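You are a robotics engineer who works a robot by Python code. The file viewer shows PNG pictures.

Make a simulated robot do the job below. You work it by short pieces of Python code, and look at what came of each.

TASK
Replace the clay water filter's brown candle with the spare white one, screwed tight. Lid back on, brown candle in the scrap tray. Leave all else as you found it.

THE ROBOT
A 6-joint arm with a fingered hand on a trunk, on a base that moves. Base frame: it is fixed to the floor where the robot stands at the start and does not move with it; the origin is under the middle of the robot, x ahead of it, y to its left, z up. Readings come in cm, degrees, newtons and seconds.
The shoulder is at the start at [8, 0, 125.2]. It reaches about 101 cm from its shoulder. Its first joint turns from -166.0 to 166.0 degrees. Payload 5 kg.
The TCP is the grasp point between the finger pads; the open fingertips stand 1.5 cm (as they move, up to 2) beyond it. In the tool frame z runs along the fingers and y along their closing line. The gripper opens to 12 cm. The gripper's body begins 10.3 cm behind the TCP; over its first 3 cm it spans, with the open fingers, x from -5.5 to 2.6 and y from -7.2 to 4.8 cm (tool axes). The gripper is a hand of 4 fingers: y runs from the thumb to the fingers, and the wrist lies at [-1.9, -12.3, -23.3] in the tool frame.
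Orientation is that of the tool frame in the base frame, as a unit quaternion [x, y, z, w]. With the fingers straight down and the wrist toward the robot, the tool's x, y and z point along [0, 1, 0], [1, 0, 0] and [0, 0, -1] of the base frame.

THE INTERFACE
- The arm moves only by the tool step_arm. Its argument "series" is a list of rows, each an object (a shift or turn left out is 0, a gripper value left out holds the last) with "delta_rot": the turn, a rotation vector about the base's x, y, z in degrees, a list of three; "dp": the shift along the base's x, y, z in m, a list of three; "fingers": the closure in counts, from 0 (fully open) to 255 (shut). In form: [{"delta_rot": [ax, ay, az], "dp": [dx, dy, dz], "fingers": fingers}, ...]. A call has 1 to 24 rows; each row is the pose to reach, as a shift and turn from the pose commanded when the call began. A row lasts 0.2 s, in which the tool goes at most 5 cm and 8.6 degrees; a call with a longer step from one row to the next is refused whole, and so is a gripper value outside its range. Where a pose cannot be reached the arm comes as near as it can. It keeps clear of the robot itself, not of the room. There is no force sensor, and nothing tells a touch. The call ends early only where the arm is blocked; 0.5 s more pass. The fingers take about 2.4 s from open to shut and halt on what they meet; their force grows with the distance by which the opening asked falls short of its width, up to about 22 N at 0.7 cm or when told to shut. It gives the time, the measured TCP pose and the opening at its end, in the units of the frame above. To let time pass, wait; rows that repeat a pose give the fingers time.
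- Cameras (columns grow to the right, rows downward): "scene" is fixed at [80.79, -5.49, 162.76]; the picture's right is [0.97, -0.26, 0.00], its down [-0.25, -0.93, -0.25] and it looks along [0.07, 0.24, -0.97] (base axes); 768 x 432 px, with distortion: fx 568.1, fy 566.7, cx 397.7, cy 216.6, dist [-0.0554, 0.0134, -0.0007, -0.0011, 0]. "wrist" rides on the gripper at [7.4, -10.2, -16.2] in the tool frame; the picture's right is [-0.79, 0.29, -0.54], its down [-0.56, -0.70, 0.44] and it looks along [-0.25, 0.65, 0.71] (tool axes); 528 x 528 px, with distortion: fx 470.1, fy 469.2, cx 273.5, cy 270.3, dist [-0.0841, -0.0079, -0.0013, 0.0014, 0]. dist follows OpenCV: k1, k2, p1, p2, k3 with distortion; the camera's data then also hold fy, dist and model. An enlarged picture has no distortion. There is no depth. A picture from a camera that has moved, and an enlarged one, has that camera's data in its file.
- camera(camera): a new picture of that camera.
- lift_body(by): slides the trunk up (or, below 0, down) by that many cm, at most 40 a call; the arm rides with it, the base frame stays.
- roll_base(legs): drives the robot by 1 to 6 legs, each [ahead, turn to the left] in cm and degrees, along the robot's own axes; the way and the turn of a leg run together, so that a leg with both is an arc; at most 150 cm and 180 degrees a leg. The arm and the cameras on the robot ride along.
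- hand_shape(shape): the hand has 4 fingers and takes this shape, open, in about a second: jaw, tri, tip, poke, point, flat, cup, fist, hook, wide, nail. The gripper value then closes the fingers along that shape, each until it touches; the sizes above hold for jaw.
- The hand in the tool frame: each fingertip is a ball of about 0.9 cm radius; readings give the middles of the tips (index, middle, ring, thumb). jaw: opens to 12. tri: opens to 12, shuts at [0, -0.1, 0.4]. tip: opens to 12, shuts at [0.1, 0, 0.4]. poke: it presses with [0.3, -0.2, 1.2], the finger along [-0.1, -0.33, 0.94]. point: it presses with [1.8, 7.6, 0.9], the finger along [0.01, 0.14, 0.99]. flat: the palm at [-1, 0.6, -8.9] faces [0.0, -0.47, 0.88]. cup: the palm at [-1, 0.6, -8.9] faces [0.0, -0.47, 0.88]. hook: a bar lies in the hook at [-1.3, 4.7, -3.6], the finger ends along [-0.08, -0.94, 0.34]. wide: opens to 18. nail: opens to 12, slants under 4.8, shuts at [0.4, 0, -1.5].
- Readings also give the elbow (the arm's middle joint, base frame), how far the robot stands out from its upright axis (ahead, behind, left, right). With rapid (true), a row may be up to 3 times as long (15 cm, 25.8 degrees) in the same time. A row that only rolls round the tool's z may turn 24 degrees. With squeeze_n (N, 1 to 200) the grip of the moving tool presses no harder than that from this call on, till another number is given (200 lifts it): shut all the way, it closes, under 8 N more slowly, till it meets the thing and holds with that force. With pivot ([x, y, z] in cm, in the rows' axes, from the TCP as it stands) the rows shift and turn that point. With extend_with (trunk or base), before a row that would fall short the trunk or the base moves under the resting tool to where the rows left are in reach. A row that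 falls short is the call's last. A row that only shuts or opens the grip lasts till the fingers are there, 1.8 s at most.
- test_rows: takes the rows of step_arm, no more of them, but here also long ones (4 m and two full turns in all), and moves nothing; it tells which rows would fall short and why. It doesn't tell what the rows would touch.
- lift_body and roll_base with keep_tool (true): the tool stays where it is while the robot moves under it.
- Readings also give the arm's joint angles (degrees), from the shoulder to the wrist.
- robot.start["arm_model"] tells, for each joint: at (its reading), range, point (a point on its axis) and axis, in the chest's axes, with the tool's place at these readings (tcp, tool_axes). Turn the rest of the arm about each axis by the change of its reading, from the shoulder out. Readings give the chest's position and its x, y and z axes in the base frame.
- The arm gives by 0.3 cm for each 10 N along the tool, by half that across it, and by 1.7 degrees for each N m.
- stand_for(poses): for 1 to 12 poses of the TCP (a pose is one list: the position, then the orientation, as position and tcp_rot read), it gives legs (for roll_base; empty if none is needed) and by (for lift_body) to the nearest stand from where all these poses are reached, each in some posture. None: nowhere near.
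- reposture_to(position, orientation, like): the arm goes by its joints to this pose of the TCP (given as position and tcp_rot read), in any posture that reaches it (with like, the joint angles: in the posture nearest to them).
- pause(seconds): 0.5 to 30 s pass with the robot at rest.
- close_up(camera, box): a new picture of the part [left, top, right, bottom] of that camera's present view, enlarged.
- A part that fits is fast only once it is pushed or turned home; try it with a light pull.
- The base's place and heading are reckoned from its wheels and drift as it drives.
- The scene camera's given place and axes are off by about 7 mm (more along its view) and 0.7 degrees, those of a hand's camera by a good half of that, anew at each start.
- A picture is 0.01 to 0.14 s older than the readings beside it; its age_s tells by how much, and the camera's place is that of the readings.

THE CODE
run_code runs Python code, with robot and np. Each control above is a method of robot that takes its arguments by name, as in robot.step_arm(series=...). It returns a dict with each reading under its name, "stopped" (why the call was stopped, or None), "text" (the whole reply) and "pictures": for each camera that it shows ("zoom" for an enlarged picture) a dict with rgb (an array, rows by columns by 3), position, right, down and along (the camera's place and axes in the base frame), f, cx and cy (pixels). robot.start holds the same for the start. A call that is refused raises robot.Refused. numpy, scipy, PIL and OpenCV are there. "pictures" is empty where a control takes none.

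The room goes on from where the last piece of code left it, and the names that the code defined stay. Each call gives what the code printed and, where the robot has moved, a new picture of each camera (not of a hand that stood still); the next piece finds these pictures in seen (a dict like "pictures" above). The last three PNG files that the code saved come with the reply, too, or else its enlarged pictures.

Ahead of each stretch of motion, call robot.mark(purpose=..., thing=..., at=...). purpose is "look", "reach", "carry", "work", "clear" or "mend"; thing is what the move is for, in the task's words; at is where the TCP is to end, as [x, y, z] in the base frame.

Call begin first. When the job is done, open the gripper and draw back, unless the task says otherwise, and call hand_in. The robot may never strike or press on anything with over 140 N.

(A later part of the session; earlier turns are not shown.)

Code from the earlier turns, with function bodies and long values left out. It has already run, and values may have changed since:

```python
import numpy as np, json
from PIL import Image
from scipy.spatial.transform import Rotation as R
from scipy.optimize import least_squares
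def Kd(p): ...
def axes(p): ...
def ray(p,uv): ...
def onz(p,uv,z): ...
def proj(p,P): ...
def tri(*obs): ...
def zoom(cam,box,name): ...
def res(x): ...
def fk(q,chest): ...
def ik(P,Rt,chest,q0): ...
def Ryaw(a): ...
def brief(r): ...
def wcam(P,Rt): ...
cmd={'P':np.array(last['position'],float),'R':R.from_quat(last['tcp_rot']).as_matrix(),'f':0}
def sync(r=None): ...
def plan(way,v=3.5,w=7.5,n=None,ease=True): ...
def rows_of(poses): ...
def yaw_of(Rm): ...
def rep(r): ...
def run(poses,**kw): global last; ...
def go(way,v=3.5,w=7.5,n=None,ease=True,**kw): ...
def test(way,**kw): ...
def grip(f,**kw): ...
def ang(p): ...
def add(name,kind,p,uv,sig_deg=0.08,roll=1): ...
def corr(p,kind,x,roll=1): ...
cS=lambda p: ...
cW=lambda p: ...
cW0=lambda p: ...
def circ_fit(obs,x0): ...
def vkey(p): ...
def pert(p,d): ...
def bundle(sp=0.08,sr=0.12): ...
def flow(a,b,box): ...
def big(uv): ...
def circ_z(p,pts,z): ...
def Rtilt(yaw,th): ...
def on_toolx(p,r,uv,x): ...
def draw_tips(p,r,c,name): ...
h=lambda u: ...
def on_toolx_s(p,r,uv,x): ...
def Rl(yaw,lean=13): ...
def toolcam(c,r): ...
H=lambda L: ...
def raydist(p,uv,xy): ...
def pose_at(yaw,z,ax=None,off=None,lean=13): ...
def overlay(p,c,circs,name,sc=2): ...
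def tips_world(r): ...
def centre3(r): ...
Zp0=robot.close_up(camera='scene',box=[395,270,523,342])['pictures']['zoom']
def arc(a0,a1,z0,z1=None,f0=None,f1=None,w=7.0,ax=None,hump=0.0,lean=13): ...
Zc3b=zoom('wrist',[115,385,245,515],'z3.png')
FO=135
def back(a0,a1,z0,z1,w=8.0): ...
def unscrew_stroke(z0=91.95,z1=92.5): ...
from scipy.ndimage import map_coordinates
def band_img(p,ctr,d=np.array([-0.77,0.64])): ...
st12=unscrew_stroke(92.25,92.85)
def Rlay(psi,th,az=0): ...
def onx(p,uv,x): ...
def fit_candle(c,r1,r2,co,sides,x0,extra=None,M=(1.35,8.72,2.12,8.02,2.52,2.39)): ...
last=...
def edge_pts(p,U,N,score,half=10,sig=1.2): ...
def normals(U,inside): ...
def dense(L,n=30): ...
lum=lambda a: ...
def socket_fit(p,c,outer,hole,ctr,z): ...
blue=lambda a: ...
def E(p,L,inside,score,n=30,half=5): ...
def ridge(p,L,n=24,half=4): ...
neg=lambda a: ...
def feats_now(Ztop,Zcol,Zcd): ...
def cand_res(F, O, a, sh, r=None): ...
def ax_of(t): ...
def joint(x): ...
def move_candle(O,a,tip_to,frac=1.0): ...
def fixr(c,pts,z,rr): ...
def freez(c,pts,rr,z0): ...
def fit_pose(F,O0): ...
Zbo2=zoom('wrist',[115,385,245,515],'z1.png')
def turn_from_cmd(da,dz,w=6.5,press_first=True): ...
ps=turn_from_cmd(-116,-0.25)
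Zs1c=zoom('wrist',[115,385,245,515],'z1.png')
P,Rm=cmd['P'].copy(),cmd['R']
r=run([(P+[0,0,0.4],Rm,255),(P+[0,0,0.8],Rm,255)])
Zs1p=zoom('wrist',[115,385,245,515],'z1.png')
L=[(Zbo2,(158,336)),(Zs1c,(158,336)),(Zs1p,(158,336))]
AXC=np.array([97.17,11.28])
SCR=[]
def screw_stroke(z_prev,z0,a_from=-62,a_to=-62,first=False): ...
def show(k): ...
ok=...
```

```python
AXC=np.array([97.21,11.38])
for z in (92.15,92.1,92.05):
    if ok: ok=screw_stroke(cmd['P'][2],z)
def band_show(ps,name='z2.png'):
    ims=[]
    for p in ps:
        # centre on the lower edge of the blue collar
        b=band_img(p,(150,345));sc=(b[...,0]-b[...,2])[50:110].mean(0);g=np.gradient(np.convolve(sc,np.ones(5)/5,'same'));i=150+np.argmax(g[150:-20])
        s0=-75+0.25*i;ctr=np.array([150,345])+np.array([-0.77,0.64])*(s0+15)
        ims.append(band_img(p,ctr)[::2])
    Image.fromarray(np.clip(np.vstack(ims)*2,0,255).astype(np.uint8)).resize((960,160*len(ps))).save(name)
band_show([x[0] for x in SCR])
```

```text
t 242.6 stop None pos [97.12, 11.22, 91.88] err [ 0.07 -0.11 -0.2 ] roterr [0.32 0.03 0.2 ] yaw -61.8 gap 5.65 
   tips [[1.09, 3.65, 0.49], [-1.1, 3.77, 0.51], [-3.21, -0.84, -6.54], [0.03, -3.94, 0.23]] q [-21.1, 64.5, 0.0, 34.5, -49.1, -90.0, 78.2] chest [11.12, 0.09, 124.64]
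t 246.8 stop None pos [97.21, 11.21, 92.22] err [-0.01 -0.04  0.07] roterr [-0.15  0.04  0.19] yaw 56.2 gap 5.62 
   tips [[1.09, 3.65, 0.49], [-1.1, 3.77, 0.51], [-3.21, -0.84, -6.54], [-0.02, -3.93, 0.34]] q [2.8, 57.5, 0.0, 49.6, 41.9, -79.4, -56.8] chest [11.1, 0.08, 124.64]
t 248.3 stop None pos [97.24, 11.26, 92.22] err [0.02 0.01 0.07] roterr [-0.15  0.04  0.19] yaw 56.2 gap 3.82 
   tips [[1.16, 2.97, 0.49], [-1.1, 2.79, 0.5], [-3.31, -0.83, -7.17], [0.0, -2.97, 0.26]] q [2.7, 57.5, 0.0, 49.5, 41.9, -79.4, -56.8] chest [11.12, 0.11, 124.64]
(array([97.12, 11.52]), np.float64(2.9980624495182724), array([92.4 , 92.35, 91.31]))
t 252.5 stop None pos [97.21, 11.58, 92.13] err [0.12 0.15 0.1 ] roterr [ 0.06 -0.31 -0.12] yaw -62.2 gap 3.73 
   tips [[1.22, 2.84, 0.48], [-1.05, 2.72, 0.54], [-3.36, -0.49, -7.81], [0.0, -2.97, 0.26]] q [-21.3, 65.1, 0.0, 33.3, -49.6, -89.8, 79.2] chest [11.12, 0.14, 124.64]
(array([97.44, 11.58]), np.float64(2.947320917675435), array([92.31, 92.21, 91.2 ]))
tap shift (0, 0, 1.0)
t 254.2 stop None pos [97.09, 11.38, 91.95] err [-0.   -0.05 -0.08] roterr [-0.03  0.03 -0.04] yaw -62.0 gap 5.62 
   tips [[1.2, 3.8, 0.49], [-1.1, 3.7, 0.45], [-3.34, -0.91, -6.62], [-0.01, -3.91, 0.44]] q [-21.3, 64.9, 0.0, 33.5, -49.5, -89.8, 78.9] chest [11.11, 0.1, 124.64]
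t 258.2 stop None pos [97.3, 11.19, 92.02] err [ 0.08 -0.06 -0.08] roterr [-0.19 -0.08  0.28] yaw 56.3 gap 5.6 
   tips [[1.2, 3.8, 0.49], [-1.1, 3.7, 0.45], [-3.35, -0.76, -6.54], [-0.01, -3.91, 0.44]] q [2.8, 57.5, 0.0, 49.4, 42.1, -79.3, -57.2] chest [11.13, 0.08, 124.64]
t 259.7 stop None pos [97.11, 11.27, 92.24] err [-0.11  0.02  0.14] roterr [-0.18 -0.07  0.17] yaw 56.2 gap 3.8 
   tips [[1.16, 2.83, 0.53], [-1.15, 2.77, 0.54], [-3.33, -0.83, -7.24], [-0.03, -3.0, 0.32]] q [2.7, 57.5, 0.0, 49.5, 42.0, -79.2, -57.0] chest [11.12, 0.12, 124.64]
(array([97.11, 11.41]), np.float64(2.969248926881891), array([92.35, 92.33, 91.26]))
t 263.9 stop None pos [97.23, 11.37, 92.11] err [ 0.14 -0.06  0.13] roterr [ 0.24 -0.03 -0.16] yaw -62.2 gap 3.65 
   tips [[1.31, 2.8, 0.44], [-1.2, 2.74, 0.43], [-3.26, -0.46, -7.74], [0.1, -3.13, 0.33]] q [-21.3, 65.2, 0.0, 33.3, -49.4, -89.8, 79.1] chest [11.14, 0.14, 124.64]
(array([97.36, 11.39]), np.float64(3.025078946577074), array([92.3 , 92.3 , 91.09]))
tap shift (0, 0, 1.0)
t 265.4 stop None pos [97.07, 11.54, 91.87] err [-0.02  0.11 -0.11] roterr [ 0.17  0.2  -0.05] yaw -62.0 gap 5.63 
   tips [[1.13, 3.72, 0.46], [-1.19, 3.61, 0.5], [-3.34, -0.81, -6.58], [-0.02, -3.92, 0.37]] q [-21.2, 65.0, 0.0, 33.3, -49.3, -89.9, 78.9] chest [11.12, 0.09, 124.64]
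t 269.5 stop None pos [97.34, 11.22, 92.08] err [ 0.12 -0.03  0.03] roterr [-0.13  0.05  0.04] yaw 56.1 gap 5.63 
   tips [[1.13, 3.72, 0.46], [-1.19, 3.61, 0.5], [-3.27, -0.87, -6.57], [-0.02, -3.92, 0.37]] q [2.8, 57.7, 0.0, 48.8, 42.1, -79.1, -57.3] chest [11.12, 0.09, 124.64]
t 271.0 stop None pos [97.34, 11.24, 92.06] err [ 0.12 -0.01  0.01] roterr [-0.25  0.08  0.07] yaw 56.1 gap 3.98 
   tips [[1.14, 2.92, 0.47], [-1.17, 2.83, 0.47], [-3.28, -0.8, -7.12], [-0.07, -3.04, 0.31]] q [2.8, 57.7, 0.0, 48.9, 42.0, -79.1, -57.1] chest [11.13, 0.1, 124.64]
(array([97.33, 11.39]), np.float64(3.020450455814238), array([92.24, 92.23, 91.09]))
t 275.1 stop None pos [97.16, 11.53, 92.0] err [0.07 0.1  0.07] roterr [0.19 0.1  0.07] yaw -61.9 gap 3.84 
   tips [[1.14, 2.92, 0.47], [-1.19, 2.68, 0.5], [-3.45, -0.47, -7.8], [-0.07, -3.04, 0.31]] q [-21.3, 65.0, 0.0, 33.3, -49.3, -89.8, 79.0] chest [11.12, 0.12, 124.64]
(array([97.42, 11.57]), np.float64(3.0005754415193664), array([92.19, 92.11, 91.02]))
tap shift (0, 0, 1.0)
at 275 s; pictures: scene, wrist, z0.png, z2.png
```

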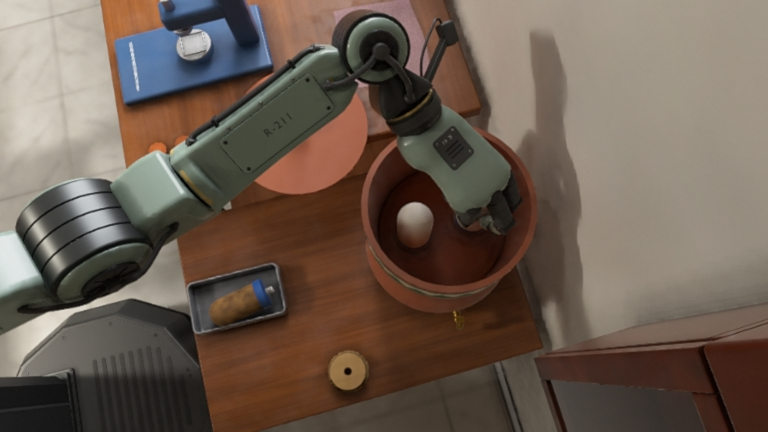

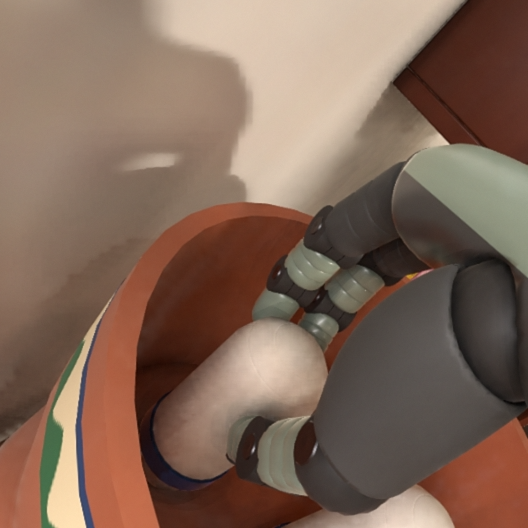

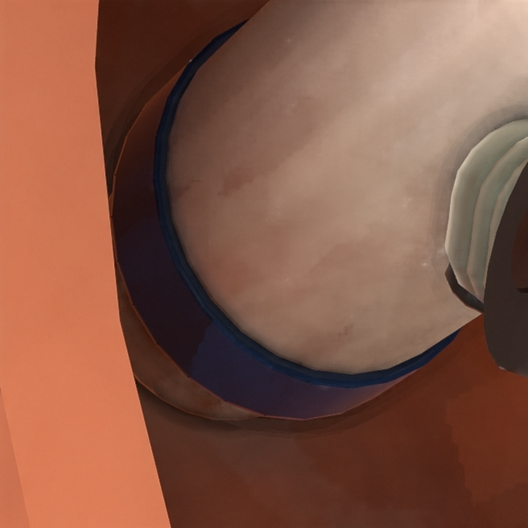

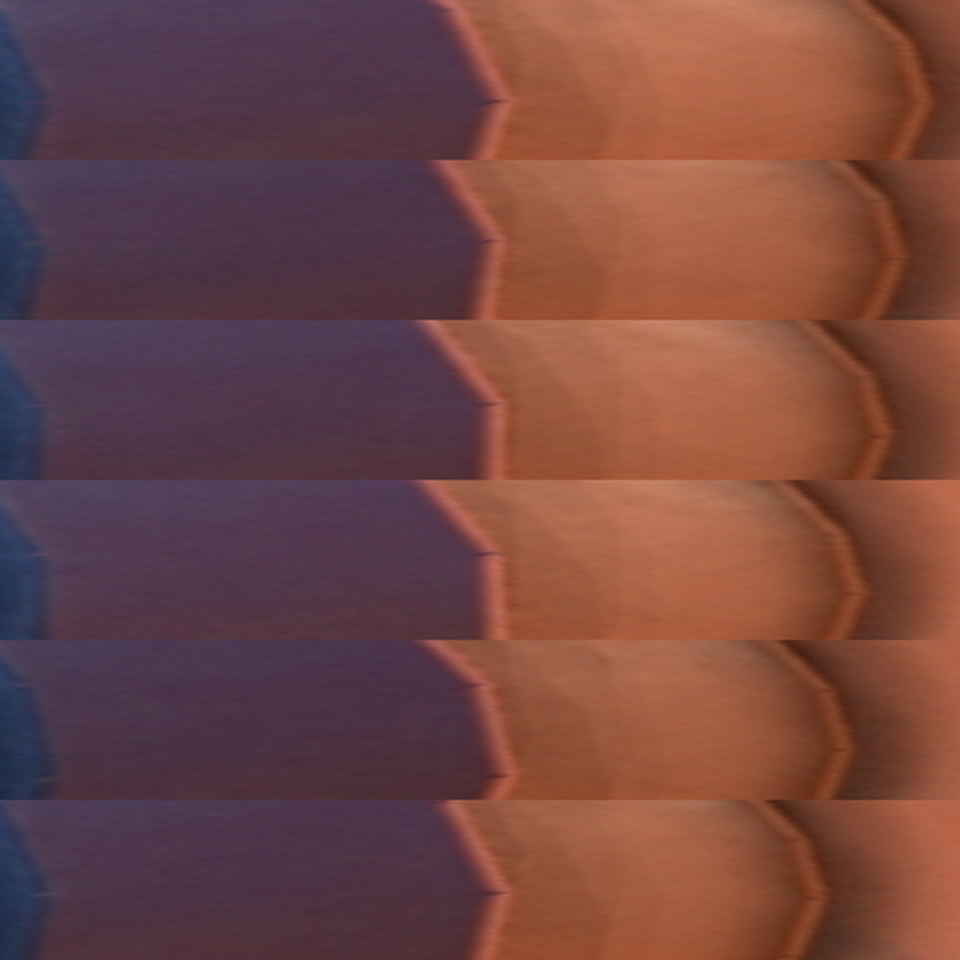

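```python
AXC=np.array([97.23,11.4])
for z in (92.0,91.97,91.93):
    if ok: ok=screw_stroke(cmd['P'][2],z)
band_show([x[0] for x in SCR[-4:]]+[Zc3b])
```

```text
t 276.7 stop None pos [96.95, 11.39, 91.85] err [-0.14 -0.04 -0.08] roterr [0.16 0.21 0.06] yaw -61.9 gap 5.65 
   tips [[1.18, 3.77, 0.52], [-1.05, 3.86, 0.45], [-3.38, -0.83, -6.54], [-0.07, -3.86, 0.32]] q [-21.2, 64.9, 0.0, 33.6, -49.2, -89.8, 78.7] chest [11.11, 0.1, 124.64]
t 280.8 stop None pos [97.27, 11.2, 92.0] err [ 0.03 -0.07  0.  ] roterr [ 0.19 -0.07  0.17] yaw 56.2 gap 5.64 
   tips [[1.18, 3.77, 0.52], [-1.05, 3.86, 0.45], [-3.26, -0.81, -6.5], [-0.07, -3.86, 0.32]] q [2.9, 57.4, 0.0, 49.3, 42.4, -79.1, -57.2] chest [11.11, 0.07, 124.64]
t 282.3 stop None pos [97.27, 11.22, 91.99] err [ 0.03 -0.05 -0.01] roterr [ 0.08 -0.02  0.05] yaw 56.0 gap 4.06 
   tips [[1.08, 3.09, 0.5], [-1.2, 2.91, 0.4], [-3.25, -0.85, -7.08], [-0.04, -3.04, 0.23]] q [2.8, 57.3, 0.0, 49.4, 42.3, -79.1, -57.1] chest [11.11, 0.1, 124.64]
(array([97.21, 11.46]), np.float64(3.0860837146410396), array([92.2 , 92.26, 91.08]))
t 286.6 stop None pos [97.15, 11.55, 91.99] err [0.04 0.1  0.11] roterr [-0.06 -0.33 -0.01] yaw -62.1 gap 3.95 
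   tips [[1.07, 2.88, 0.53], [-1.08, 2.84, 0.42], [-3.34, -0.43, -7.78], [-0.04, -3.04, 0.23]] q [-21.3, 65.2, 0.0, 32.7, -49.6, -89.6, 79.5] chest [11.19, 0.16, 124.46]
(array([97.26, 11.51]), np.float64(3.0013966232215377), array([92.14, 92.22, 91.07]))
tap shift (0, 0, 1.0)
t 287.9 stop None pos [97.21, 11.3, 91.79] err [ 0.1  -0.15 -0.09] roterr [-0.   -0.06  0.08] yaw -61.9 gap 5.6 
   tips [[1.12, 3.71, 0.6], [-1.12, 3.73, 0.37], [-3.29, -0.94, -6.66], [0.03, -3.93, 0.26]] q [-21.3, 65.1, 0.0, 32.9, -49.6, -89.5, 79.3] chest [11.2, 0.11, 124.46]
t 292.0 stop None pos [97.18, 11.39, 92.04] err [-0.06  0.12  0.07] roterr [-0.2  -0.17  0.02] yaw 56.1 gap 5.66 
   tips [[1.12, 3.71, 0.6], [-1.12, 3.73, 0.37], [-3.26, -0.83, -6.44], [0.03, -3.93, 0.26]] q [2.7, 57.3, 0.0, 49.4, 42.1, -79.1, -57.1] chest [11.33, 0.07, 124.54]
t 293.5 stop None pos [97.16, 11.36, 92.01] err [-0.08  0.09  0.04] roterr [-0.2  -0.17  0.02] yaw 56.1 gap 3.88 
   tips [[1.14, 2.77, 0.46], [-1.2, 2.84, 0.36], [-3.29, -0.88, -7.13], [-0.01, -3.11, 0.32]] q [2.7, 57.3, 0.0, 49.5, 42.0, -79.1, -57.0] chest [11.32, 0.07, 124.54]
(array([97.26, 11.36]), np.float64(3.0115137172283815), array([92.18, 92.3 , 91.  ]))
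t 297.7 stop None pos [97.16, 11.51, 91.94] err [0.05 0.06 0.09] roterr [ 0.16 -0.18 -0.26] yaw -62.3 gap 3.81 
   tips [[1.14, 2.85, 0.54], [-1.11, 2.77, 0.41], [-3.23, -0.51, -7.79], [-0.01, -3.11, 0.32]] q [-21.3, 65.4, 0.0, 32.4, -49.5, -89.5, 79.6] chest [11.32, 0.09, 124.54]
(array([97.31, 11.53]), np.float64(3.014825350968901), array([92.06, 92.16, 90.93]))
tap shift (0, 0, 1.0)
t 299.3 stop None pos [97.12, 11.48, 91.8] err [ 0.01  0.03 -0.05] roterr [-0.   -0.08 -0.03] yaw -62.0 gap 5.64 
   tips [[1.14, 3.66, 0.52], [-1.13, 3.63, 0.47], [-3.27, -0.84, -6.51], [-0.06, -3.81, 0.37]] q [-21.3, 65.1, 0.0, 32.8, -49.5, -89.5, 79.4] chest [11.33, 0.08, 124.54]
t 303.4 stop None pos [97.25, 11.05, 91.96] err [ 0.01 -0.22  0.03] roterr [0.03 0.22 0.22] yaw 56.2 gap 5.64 
   tips [[1.14, 3.66, 0.52], [-1.13, 3.63, 0.47], [-3.27, -0.84, -6.51], [-0.06, -3.81, 0.37]] q [2.9, 57.8, 0.0, 48.5, 42.3, -79.1, -57.4] chest [11.33, 0.06, 124.54]
t 304.9 stop None pos [97.32, 11.28, 92.01] err [0.08 0.01 0.08] roterr [-0.05  0.36  0.22] yaw 56.2 gap 3.86 
   tips [[1.11, 2.86, 0.48], [-1.21, 2.8, 0.48], [-3.28, -0.78, -7.09], [-0.07, -2.98, 0.28]] q [2.9, 57.8, 0.0, 48.6, 42.2, -79.1, -57.3] chest [11.34, 0.1, 124.54]
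(array([97.38, 11.4 ]), np.float64(2.974246398852681), array([92.18, 92.15, 91.08]))
t 309.2 stop None pos [97.09, 11.45, 91.87] err [-0.02 -0.    0.06] roterr [-0.03  0.03 -0.04] yaw -62.0 gap 3.82 
   tips [[1.03, 2.8, 0.48], [-1.13, 2.73, 0.51], [-3.26, -0.55, -7.81], [-0.07, -2.98, 0.28]] q [-21.3, 65.2, 0.0, 32.9, -49.4, -89.6, 79.2] chest [11.31, 0.08, 124.54]
(array([97.15, 11.39]), np.float64(2.9276817112663136), array([92.03, 91.99, 90.93]))
tap shift (0, 0, 1.0)
at 309 s; pictures: scene, wrist, z0.png, z2.png
```

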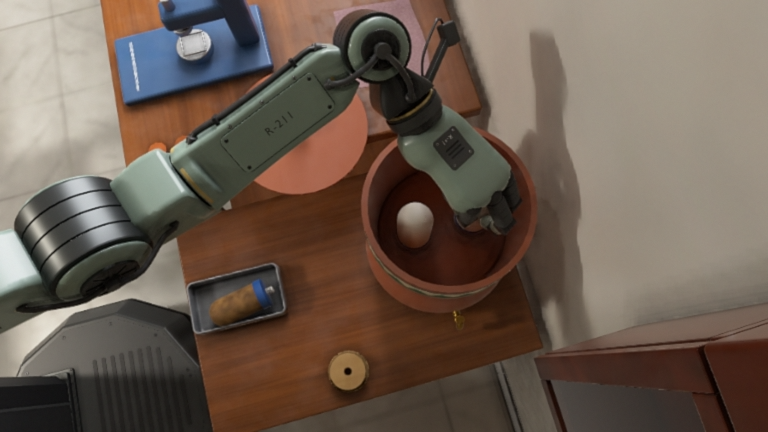

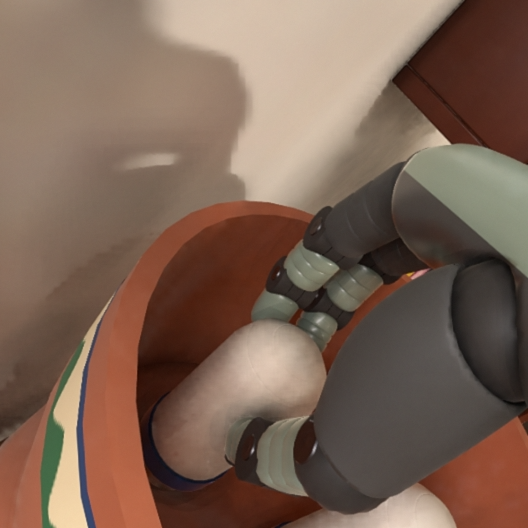

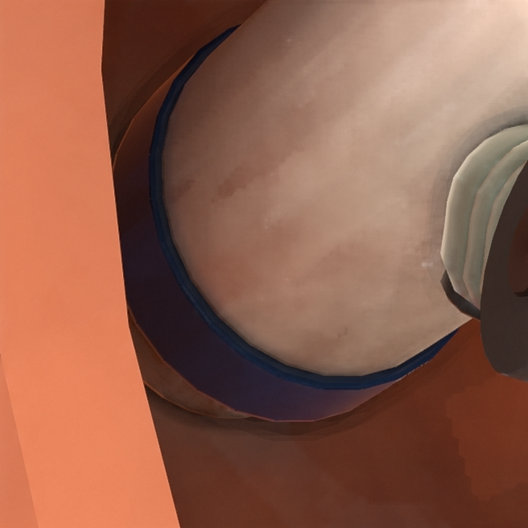

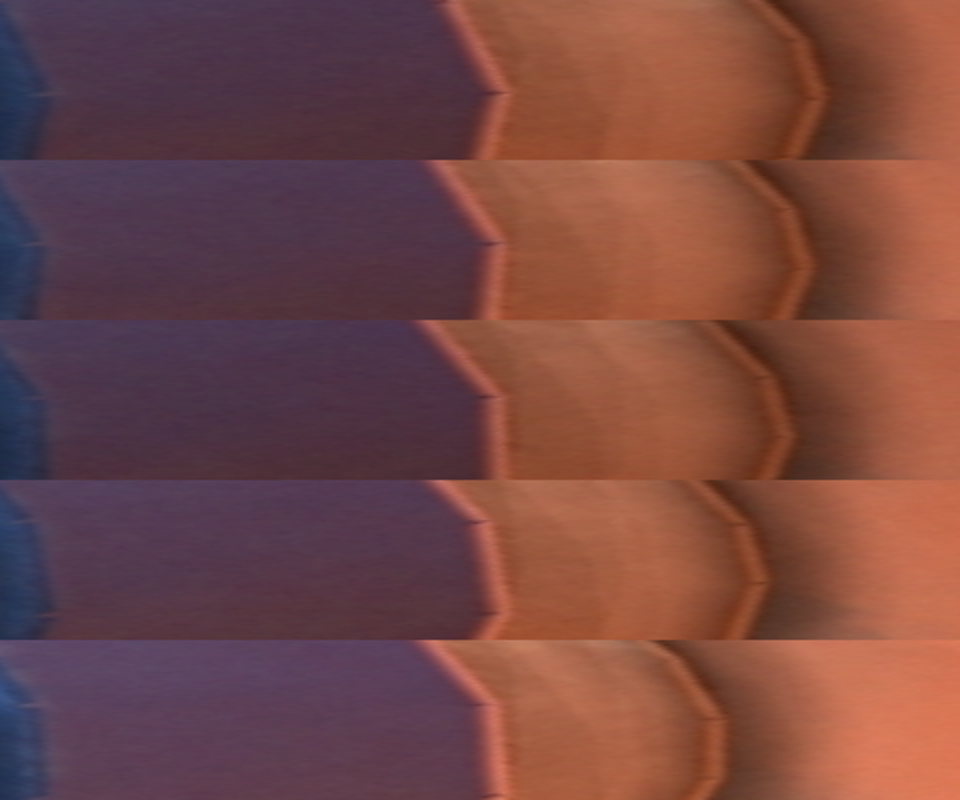

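```python
def phase(p,zc=84.9,white=True):
    """azimuth (deg, mod 15) of the 24 corners of the candle at the collar, in the base frame"""
    c=cW(p);cam=c['position'];az0=np.arctan2(cam[1]-AXC[1],cam[0]-AXC[0])
    t=az0+np.radians(np.linspace(-68,68,180));x=np.r_[AXC,zc]
    for half in (22,6,3):
        U=proj(c,np.c_[x[0]+2.42*np.cos(t),x[1]+2.42*np.sin(t),0*t+zc]);N=normals(U,proj(c,x)[0])
        Ed=edge_pts(p,U,N,neg,half=half,sig=1.0)
        Q=np.array([onz(c,uv,zc)[:2] for uv in Ed])
        o=least_squares(lambda y:np.hypot(*(Q-y).T)-2.42,x[:2],loss='soft_l1',f_scale=0.03);x[:2]=o.x
    th=np.arctan2(Q[:,1]-x[1],Q[:,0]-x[0]);d=o.fun;tt=np.angle(np.exp(1j*(th-az0)))
    A=np.c_[np.vander(tt,5),np.cos(24*th),np.sin(24*th)];k=np.linalg.lstsq(A,d,rcond=None)[0]
    return round(float(np.degrees(np.arctan2(k[-1],k[-2]))/24%15),2),round(float(np.hypot(k[-1],k[-2])),4)
for a,b,ra,rb,t in SCR:
    pa,pb=phase(a),phase(b);dy=yaw_of(R.from_quat(rb['tcp_rot']).as_matrix())-yaw_of(R.from_quat(ra['tcp_rot']).as_matrix())
    print(pa,pb,'slip mod 15: %.1f'%((pb[0]-pa[0]-dy+7.5)%15-7.5))
ok=screw_stroke(cmd['P'][2],91.9)
a,b,ra,rb,t=SCR[-1];pa,pb=phase(a),phase(b);print(pa,pb,'slip mod 15: %.1f'%((pb[0]-pa[0]+118+7.5)%15-7.5))
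band_show([x[0] for x in SCR[-3:]]+[Zc3b])
```

```text
(11.02, 0.0031) (9.77, 0.0033) slip mod 15: -3.3
(6.72, 0.0066) (8.64, 0.0023) slip mod 15: -0.2
(2.82, 0.0051) (7.14, 0.0035) slip mod 15: 2.1
(2.66, 0.0036) (6.41, 0.0026) slip mod 15: 2.1
(11.64, 0.0026) (13.05, 0.0006) slip mod 15: -0.2
(4.95, 0.0009) (7.69, 0.0044) slip mod 15: 0.8
(9.24, 0.0042) (10.25, 0.0029) slip mod 15: -0.9
(0.21, 0.0025) (6.13, 0.0025) slip mod 15: 4.3
(13.86, 0.003) (1.61, 0.0016) slip mod 15: 0.9
t 310.9 stop None pos [97.08, 11.41, 91.81] err [-0.03 -0.04  0.  ] roterr [-0.   -0.06  0.08] yaw -61.9 gap 5.63 
   tips [[1.17, 3.74, 0.39], [-1.02, 3.8, 0.46], [-3.32, -0.88, -6.6], [0.0, -3.82, 0.29]] q [-21.3, 64.9, 0.0, 33.3, -49.4, -89.7, 79.0] chest [11.33, 0.08, 124.54]
t 315.0 stop None pos [97.28, 11.39, 91.88] err [ 0.04  0.12 -0.02] roterr [-0.07 -0.11  0.18] yaw 56.2 gap 5.64 
   tips [[1.17, 3.73, 0.48], [-1.02, 3.8, 0.46], [-3.3, -0.77, -6.46], [0.0, -3.82, 0.29]] q [2.7, 57.4, 0.0, 48.9, 42.3, -78.8, -57.5] chest [11.34, 0.06, 124.54]
t 316.5 stop None pos [97.25, 11.41, 91.85] err [ 0.01  0.14 -0.05] roterr [-0.13  0.05  0.04] yaw 56.1 gap 3.9 
   tips [[1.1, 2.87, 0.52], [-1.15, 2.81, 0.48], [-3.3, -0.72, -7.19], [0.0, -3.25, 0.34]] q [2.7, 57.4, 0.0, 49.1, 42.1, -78.9, -57.2] chest [11.33, 0.08, 124.54]
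(array([97.2 , 11.44]), np.float64(3.093354886020072), array([91.98, 92.01, 90.79]))
t 320.6 stop None pos [97.35, 11.47, 91.82] err [0.24 0.02 0.04] roterr [ 0.1  -0.49  0.24] yaw -61.9 gap 3.77 
   tips [[1.19, 2.77, 0.41], [-1.15, 2.81, 0.48], [-3.22, -0.56, -7.86], [-0.04, -3.06, 0.38]] q [-21.3, 64.6, 0.0, 33.9, -49.3, -89.4, 79.1] chest [11.36, 0.1, 124.54]
(array([97.35, 11.38]), np.float64(2.9760104845705317), array([92.06, 91.98, 90.75]))
tap shift (0, 0, 1.0)
(13.48, 0.0038) (9.89, 0.0009) slip mod 15: -5.6
at 321 s; pictures: scene, wrist, z0.png, z2.png
```

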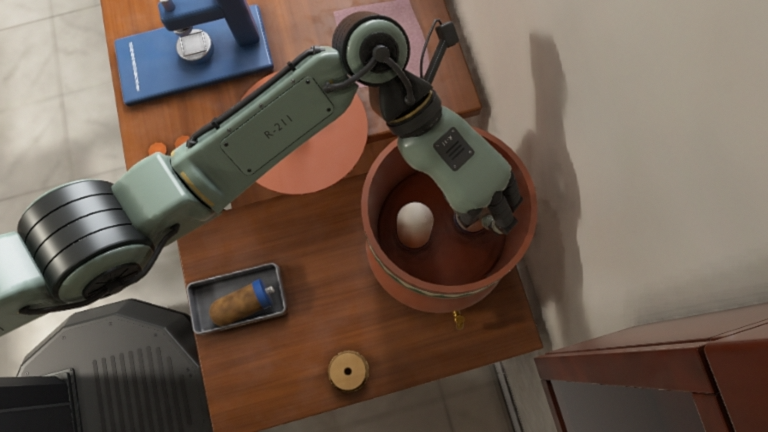

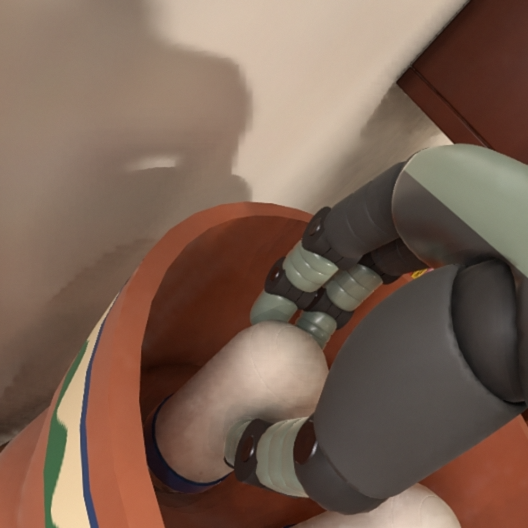

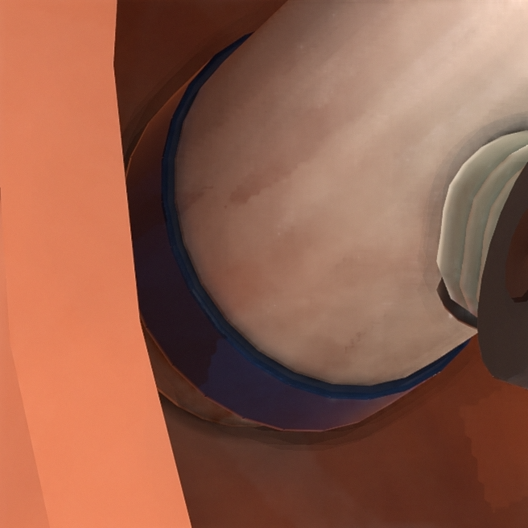

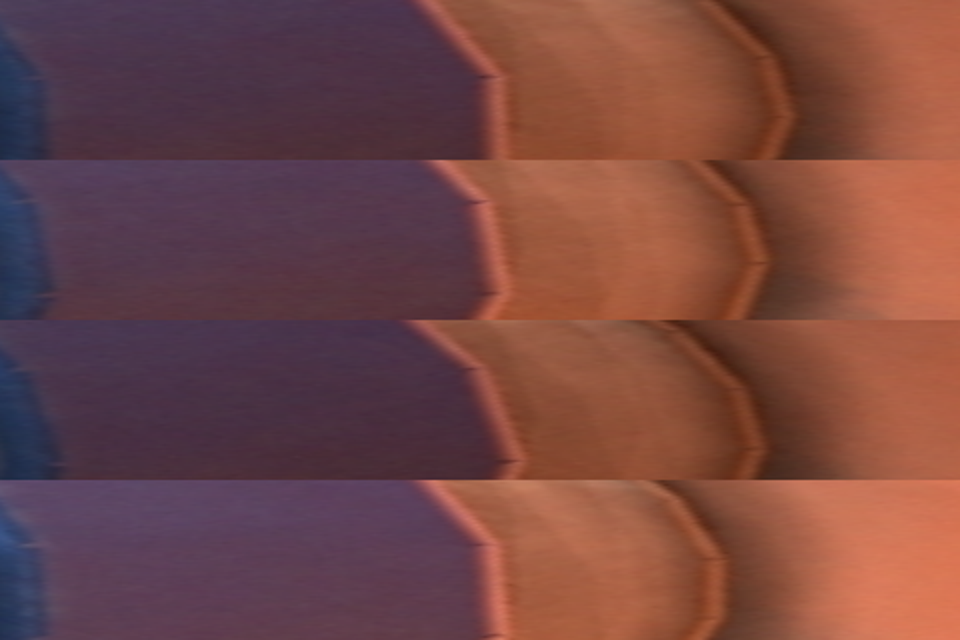

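```python
def edge_res(p,zc=84.9):
    c=cW(p);cam=c['position'];az0=np.arctan2(cam[1]-AXC[1],cam[0]-AXC[0])
    t=az0+np.radians(np.linspace(-68,68,220));x=np.r_[AXC,zc]
    for half in (25,8,4):
        U=proj(c,np.c_[x[0]+2.42*np.cos(t),x[1]+2.42*np.sin(t),0*t+zc]);N=normals(U,proj(c,x)[0])
        Ed=edge_pts(p,U,N,neg,half=half,sig=1.0)
        Q=np.array([onz(c,uv,zc)[:2] for uv in Ed])
        o=least_squares(lambda y:np.hypot(*(Q-y).T)-2.42,x[:2],loss='soft_l1',f_scale=0.03);x[:2]=o.x
    th=np.arctan2(Q[:,1]-x[1],Q[:,0]-x[0]);return th,o.fun,np.angle(np.exp(1j*(th-az0)))
def harm(th,d,tt,n):
    A=np.c_[np.vander(tt,5),np.cos(n*th),np.sin(n*th)];k=np.linalg.lstsq(A,d,rcond=None)[0]
    return round(float(np.degrees(np.arctan2(k[-1],k[-2]))/n%(360/n)),2),round(float(np.hypot(k[-1],k[-2])),4)
for p in (SCR[-1][0],SCR[-1][1],SCR[-2][0],SCR[-2][1]):
    th,d,tt=edge_res(p);print(sorted([(harm(th,d,tt,n)[1],n) for n in range(14,40)])[::-1][:4])
```

```text
[(0.0047, 29), (0.0047, 28), (0.0045, 25), (0.0042, 35)]
[(0.0043, 28), (0.0038, 29), (0.0037, 32), (0.0037, 22)]
[(0.0041, 29), (0.0039, 28), (0.0035, 19), (0.0033, 25)]
[(0.0043, 29), (0.0042, 28), (0.0029, 37), (0.0028, 38)]
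at 321 s; pictures: none, as the robot has not moved
```

```python
ok=screw_stroke(cmd['P'][2],91.87)
def unroll(p,zc=83.55,rr=2.55,span=62):
    """strip round the collar's lower edge, azimuth relative to the camera"""
    c=cW(p);cam=c['position'];th,d,tt=edge_res(p,84.8)
    az0=np.arctan2(cam[1]-AXC[1],cam[0]-AXC[0])
    # centre from the junction edge
    t=az0+np.radians(np.linspace(-68,68,120));x=np.r_[AXC,84.8]
    for half in (25,8,4):
        U=proj(c,np.c_[x[0]+2.42*np.cos(t),x[1]+2.42*np.sin(t),0*t+84.8]);Ed=edge_pts(p,U,normals(U,proj(c,x)[0]),neg,half=half,sig=1.0)
        Q=np.array([onz(c,uv,84.8)[:2] for uv in Ed]);x[:2]=least_squares(lambda y:np.hypot(*(Q-y).T)-2.42,x[:2],loss='soft_l1',f_scale=0.03).x
    az0=np.arctan2(cam[1]-x[1],cam[0]-x[0]);t=az0+np.radians(np.linspace(-span,span,span*20));zz=np.linspace(83.95,82.75,190)
    Pp=np.stack([np.broadcast_to(x[0]+rr*np.cos(t),(190,len(t))),np.broadcast_to(x[1]+rr*np.sin(t),(190,len(t))),np.broadcast_to(zz[:,None],(190,len(t)))],-1)
    U=proj(c,Pp.reshape(-1,3)).reshape(190,-1,2)
    im=np.stack([map_coordinates(p['rgb'][...,k].astype(float),[U[...,1],U[...,0]],order=1) for k in range(3)],-1)
    return np.clip(im/im.mean()*100,0,255)
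def strips(ps,name='z2.png'): Image.fromarray(np.vstack([unroll(p) for p in ps]).astype(np.uint8)).save(name)
strips([SCR[-2][0],SCR[-2][1],SCR[-1][0],SCR[-1][1]])
band_show([x[0] for x in SCR[-2:]]+[Zc3b],'z3.png')
```

```text
t 322.3 stop None pos [97.16, 11.46, 91.66] err [ 0.05  0.01 -0.12] roterr [ 0.16 -0.26  0.11] yaw -62.0 gap 5.6 
   tips [[1.11, 3.66, 0.57], [-1.09, 3.73, 0.47], [-3.27, -0.8, -6.58], [0.0, -3.88, 0.33]] q [-21.2, 64.5, 0.0, 34.0, -49.3, -89.5, 78.9] chest [11.33, 0.08, 124.54]
t 326.4 stop None pos [97.37, 11.35, 91.76] err [ 0.13  0.08 -0.11] roterr [ 0.02 -0.24  0.03] yaw 56.1 gap 5.6 
   tips [[1.11, 3.66, 0.57], [-1.09, 3.73, 0.47], [-3.33, -0.78, -6.58], [0.0, -3.88, 0.33]] q [2.7, 57.5, 0.0, 48.9, 42.1, -78.6, -57.3] chest [11.34, 0.08, 124.54]
t 327.9 stop None pos [97.32, 11.32, 91.71] err [ 0.08  0.05 -0.16] roterr [-0.16 -0.05 -0.08] yaw 56.0 gap 3.83 
   tips [[1.12, 2.86, 0.53], [-1.13, 2.76, 0.5], [-3.28, -0.79, -7.23], [0.09, -3.21, 0.31]] q [2.7, 57.2, 0.0, 49.3, 42.0, -78.7, -57.1] chest [11.36, 0.07, 124.54]
(array([97.22, 11.4 ]), np.float64(3.0658047280711456), array([91.83, 91.84, 90.69]))
t 332.1 stop None pos [97.27, 11.41, 91.85] err [ 0.16 -0.04  0.1 ] roterr [ 0.08  0.06 -0.04] yaw -62.0 gap 3.78 
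   tips [[1.14, 2.76, 0.49], [-1.08, 2.69, 0.49], [-3.29, -0.49, -7.65], [0.09, -3.21, 0.31]] q [-21.2, 65.5, 0.0, 32.0, -49.3, -89.3, 79.5] chest [11.32, 0.07, 124.54]
(array([97.35, 11.5 ]), np.float64(3.0192598028416247), array([91.99, 91.97, 90.83]))
tap shift (0, 0, 1.0)
at 332 s; pictures: scene, wrist, z0.png, z2.png, z3.png
```

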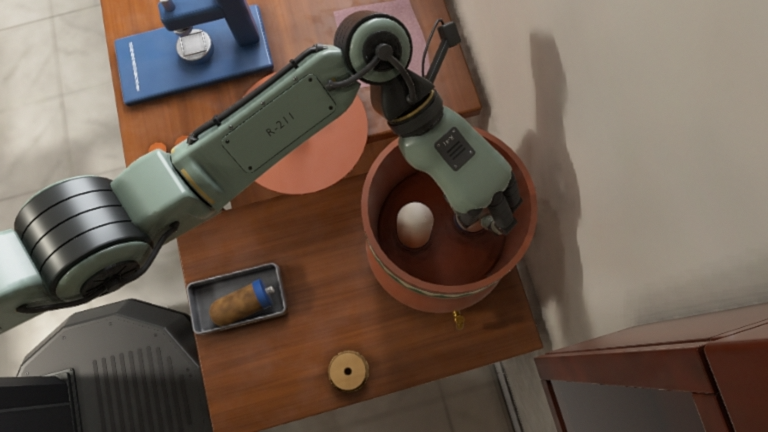

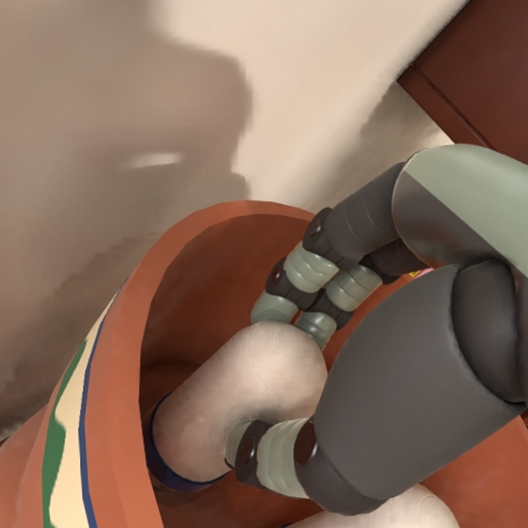

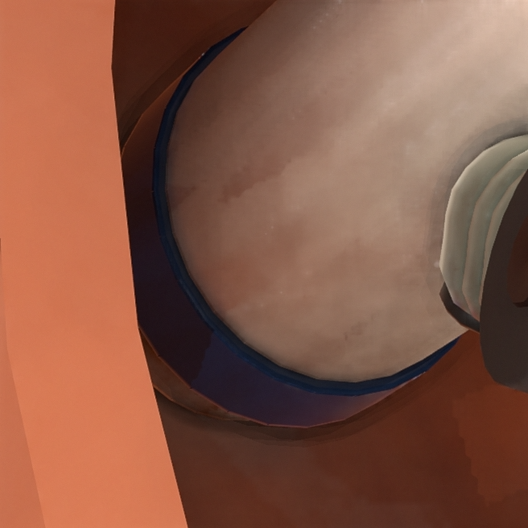

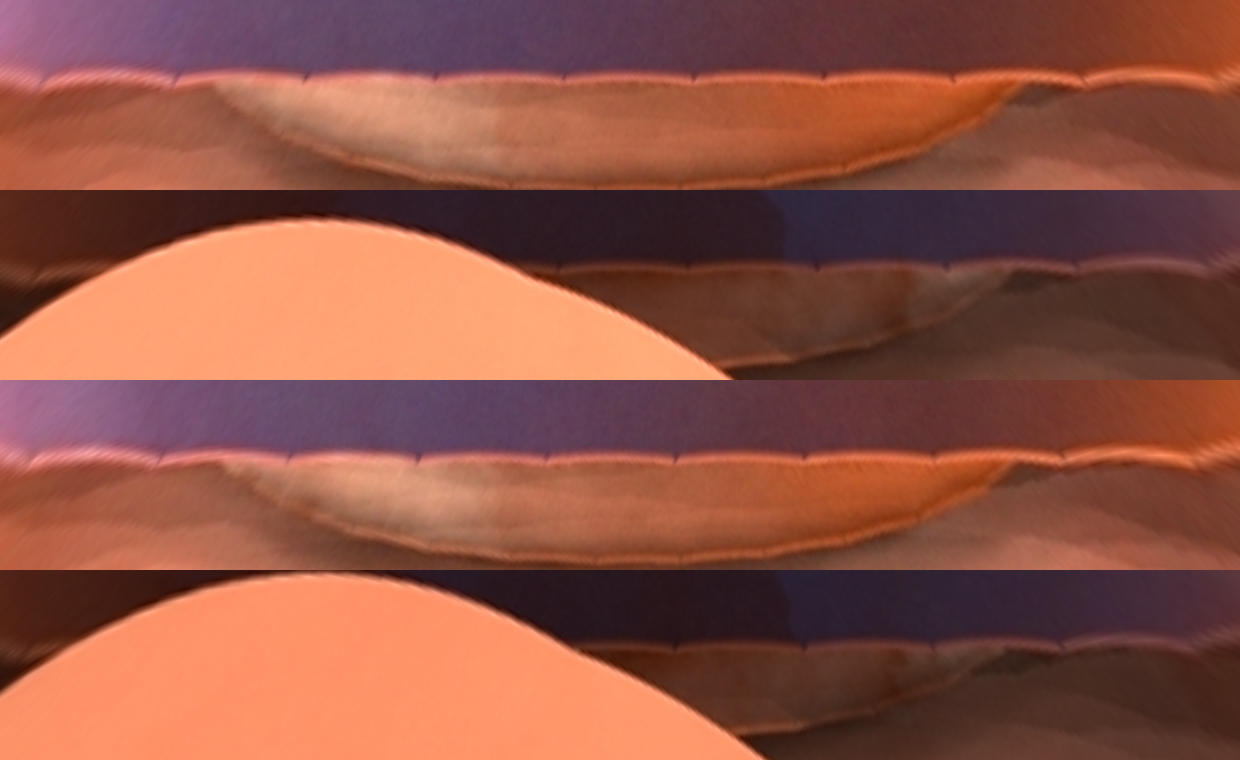

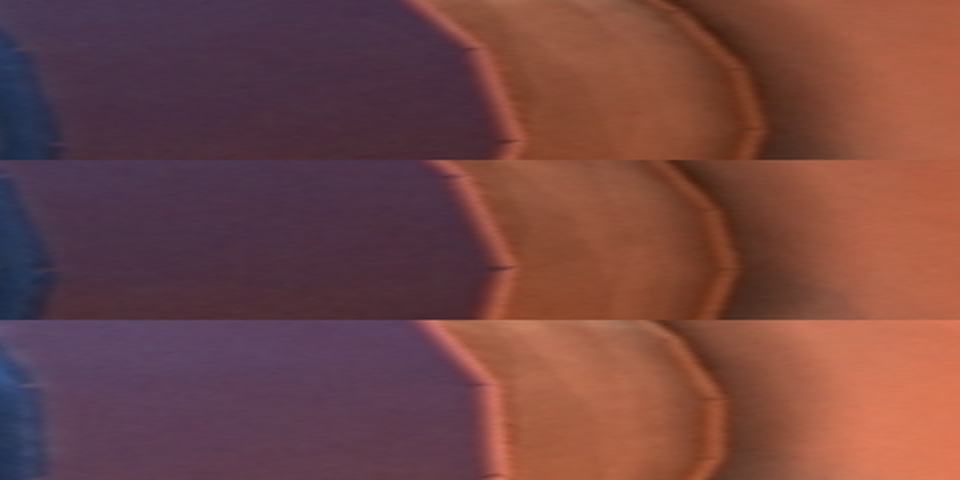

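```python
r=run([(cmd['P'],cmd['R'],FO)])
r=run(back(-62,56,cmd['P'][2],91.8))
r=grip(255);print(centre3(r))
TT=[zoom('wrist',[115,385,245,515],'z0.png')]
r=run(arc(56,11,91.8,91.72,w=5.5));print(centre3(r))
TT.append(zoom('wrist',[115,385,245,515],'z0.png'))
strips(TT)
t=zoom('scene',[395,270,523,342],'z3.png');print('tap shift',flow(Zp0,t,(340,230,440,360)),'band shift',flow(Zp0,t,(200,110,500,180)))
```

```text
t 333.7 stop None pos [97.1, 11.44, 91.68] err [-0.01 -0.01 -0.07] roterr [0.27 0.24 0.06] yaw -61.9 gap 5.71 
   tips [[1.06, 3.73, 0.48], [-1.09, 3.84, 0.42], [-3.32, -0.85, -6.55], [-0.02, -3.93, 0.32]] q [-21.2, 65.3, 0.0, 32.3, -49.2, -89.4, 79.4] chest [11.33, 0.08, 124.54]
t 337.8 stop None pos [97.23, 11.19, 91.69] err [-0.01 -0.08 -0.11] roterr [-0.1   0.17 -0.05] yaw 55.9 gap 5.71 
   tips [[1.06, 3.73, 0.48], [-1.09, 3.84, 0.42], [-3.33, -0.82, -6.53], [-0.02, -3.93, 0.32]] q [2.8, 57.7, 0.0, 48.5, 42.1, -78.8, -57.4] chest [11.34, 0.06, 124.54]
t 339.3 stop None pos [97.22, 11.2, 91.65] err [-0.02 -0.07 -0.15] roterr [-0.17  0.31 -0.04] yaw 55.9 gap 3.95 
   tips [[1.2, 2.84, 0.57], [-1.15, 2.86, 0.53], [-3.27, -0.72, -7.1], [0.02, -3.0, 0.32]] q [2.7, 57.6, 0.0, 48.6, 41.9, -78.8, -57.2] chest [11.35, 0.07, 124.54]
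(array([97.29, 11.32]), np.float64(2.99879566394589), array([91.72, 91.76, 90.68]))
t 341.8 stop None pos [97.16, 11.59, 91.69] err [ 0.01  0.29 -0.03] roterr [-0.   -0.15  1.33] yaw 12.3 gap 3.6 
   tips [[1.3, 2.56, 0.39], [-1.15, 2.86, 0.53], [-3.31, -0.55, -7.9], [-0.58, -2.98, 0.31]] q [-6.1, 43.0, 0.0, 78.0, 5.5, -71.1, -6.3] chest [11.23, 0.21, 124.51]
(array([97.31, 11.34]), np.float64(2.942978882461858), array([91.89, 91.82, 90.71]))
tap shift (0, 0, 0.93) band shift (0, 0, 0.88)
at 342 s; pictures: scene, wrist, z0.png, z2.png, z3.png
```

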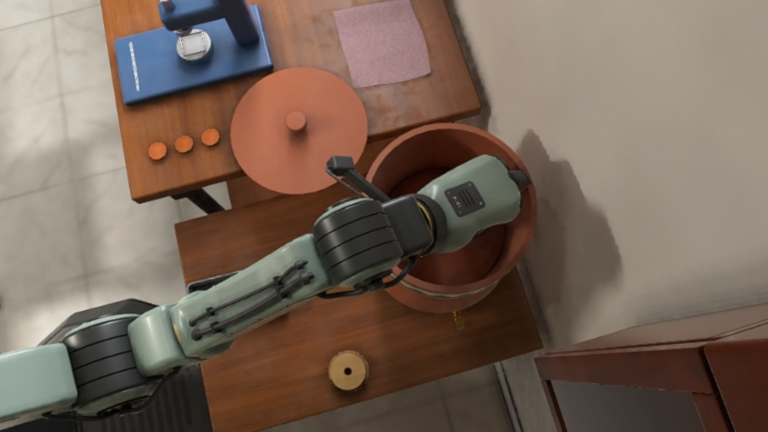

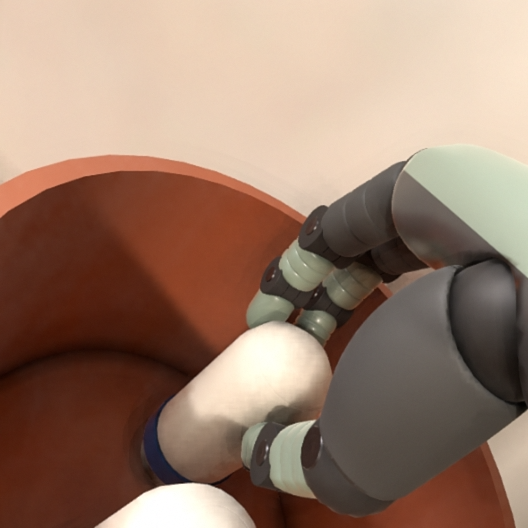

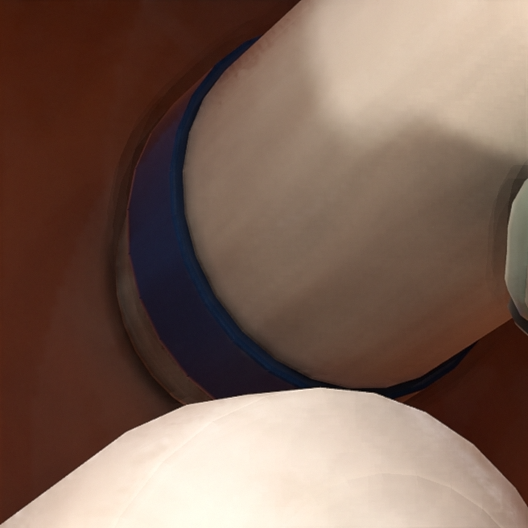

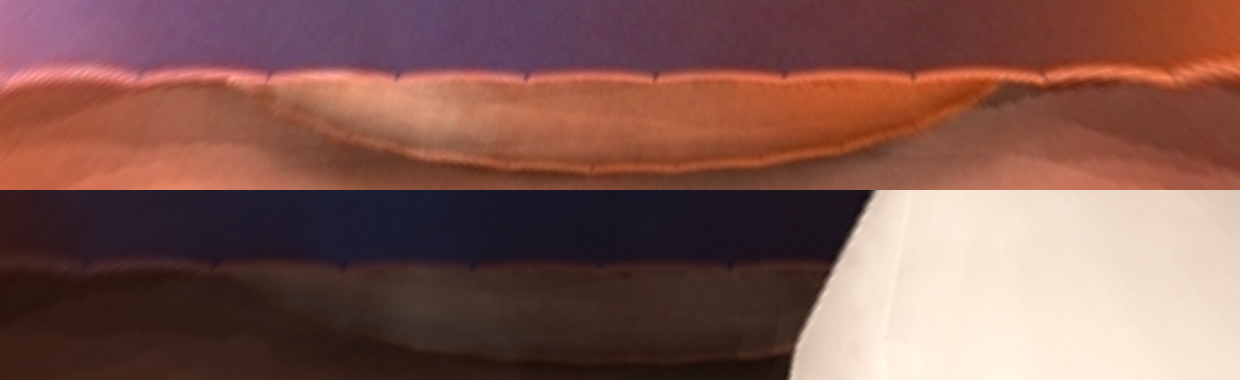

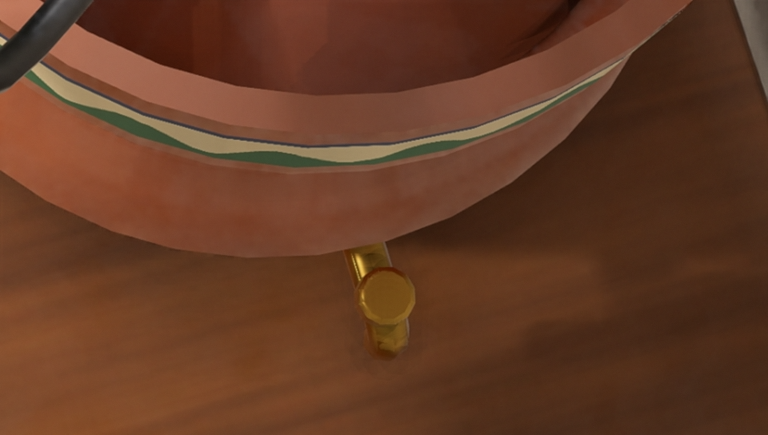

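```python
r=run([pose_at(a,91.72,ax=AXC)+(255,) for a in (8.5,5,2.5,1)]);print(centre3(r))
TT.append(zoom('wrist',[115,385,245,515],'z0.png'))
strips(TT)
t=zoom('scene',[395,270,523,342],'z3.png');print('tap shift',flow(Zp0,t,(340,230,440,360)),'band shift',flow(Zp0,t,(200,110,500,180)))
for p in TT:
    cam=cW(p)['position'];print(np.degrees(np.arctan2(cam[1]-AXC[1],cam[0]-AXC[0]))%360)
```

```text
t 343.0 stop None pos [97.3, 10.98, 91.83] err [ 0.17 -0.34  0.11] roterr [-0.25  0.    1.17] yaw 2.2 gap 3.65 
   tips [[1.11, 2.81, 0.36], [-1.17, 2.55, 0.41], [-3.31, -0.55, -7.9], [-0.19, -2.97, 0.27]] q [-8.7, 42.7, 0.0, 78.9, -5.0, -71.9, 5.2] chest [11.29, -0.03, 124.56]
(array([97.33, 11.23]), np.float64(2.9081946353756742), array([92.11, 92.01, 90.9 ]))
tap shift (0, 0, 0.72) band shift (0, 0, 0.87)
206.81161568201554
162.05078939102665
153.23195999005048
at 343 s; pictures: scene, wrist, z0.png, z2.png, z3.png
```

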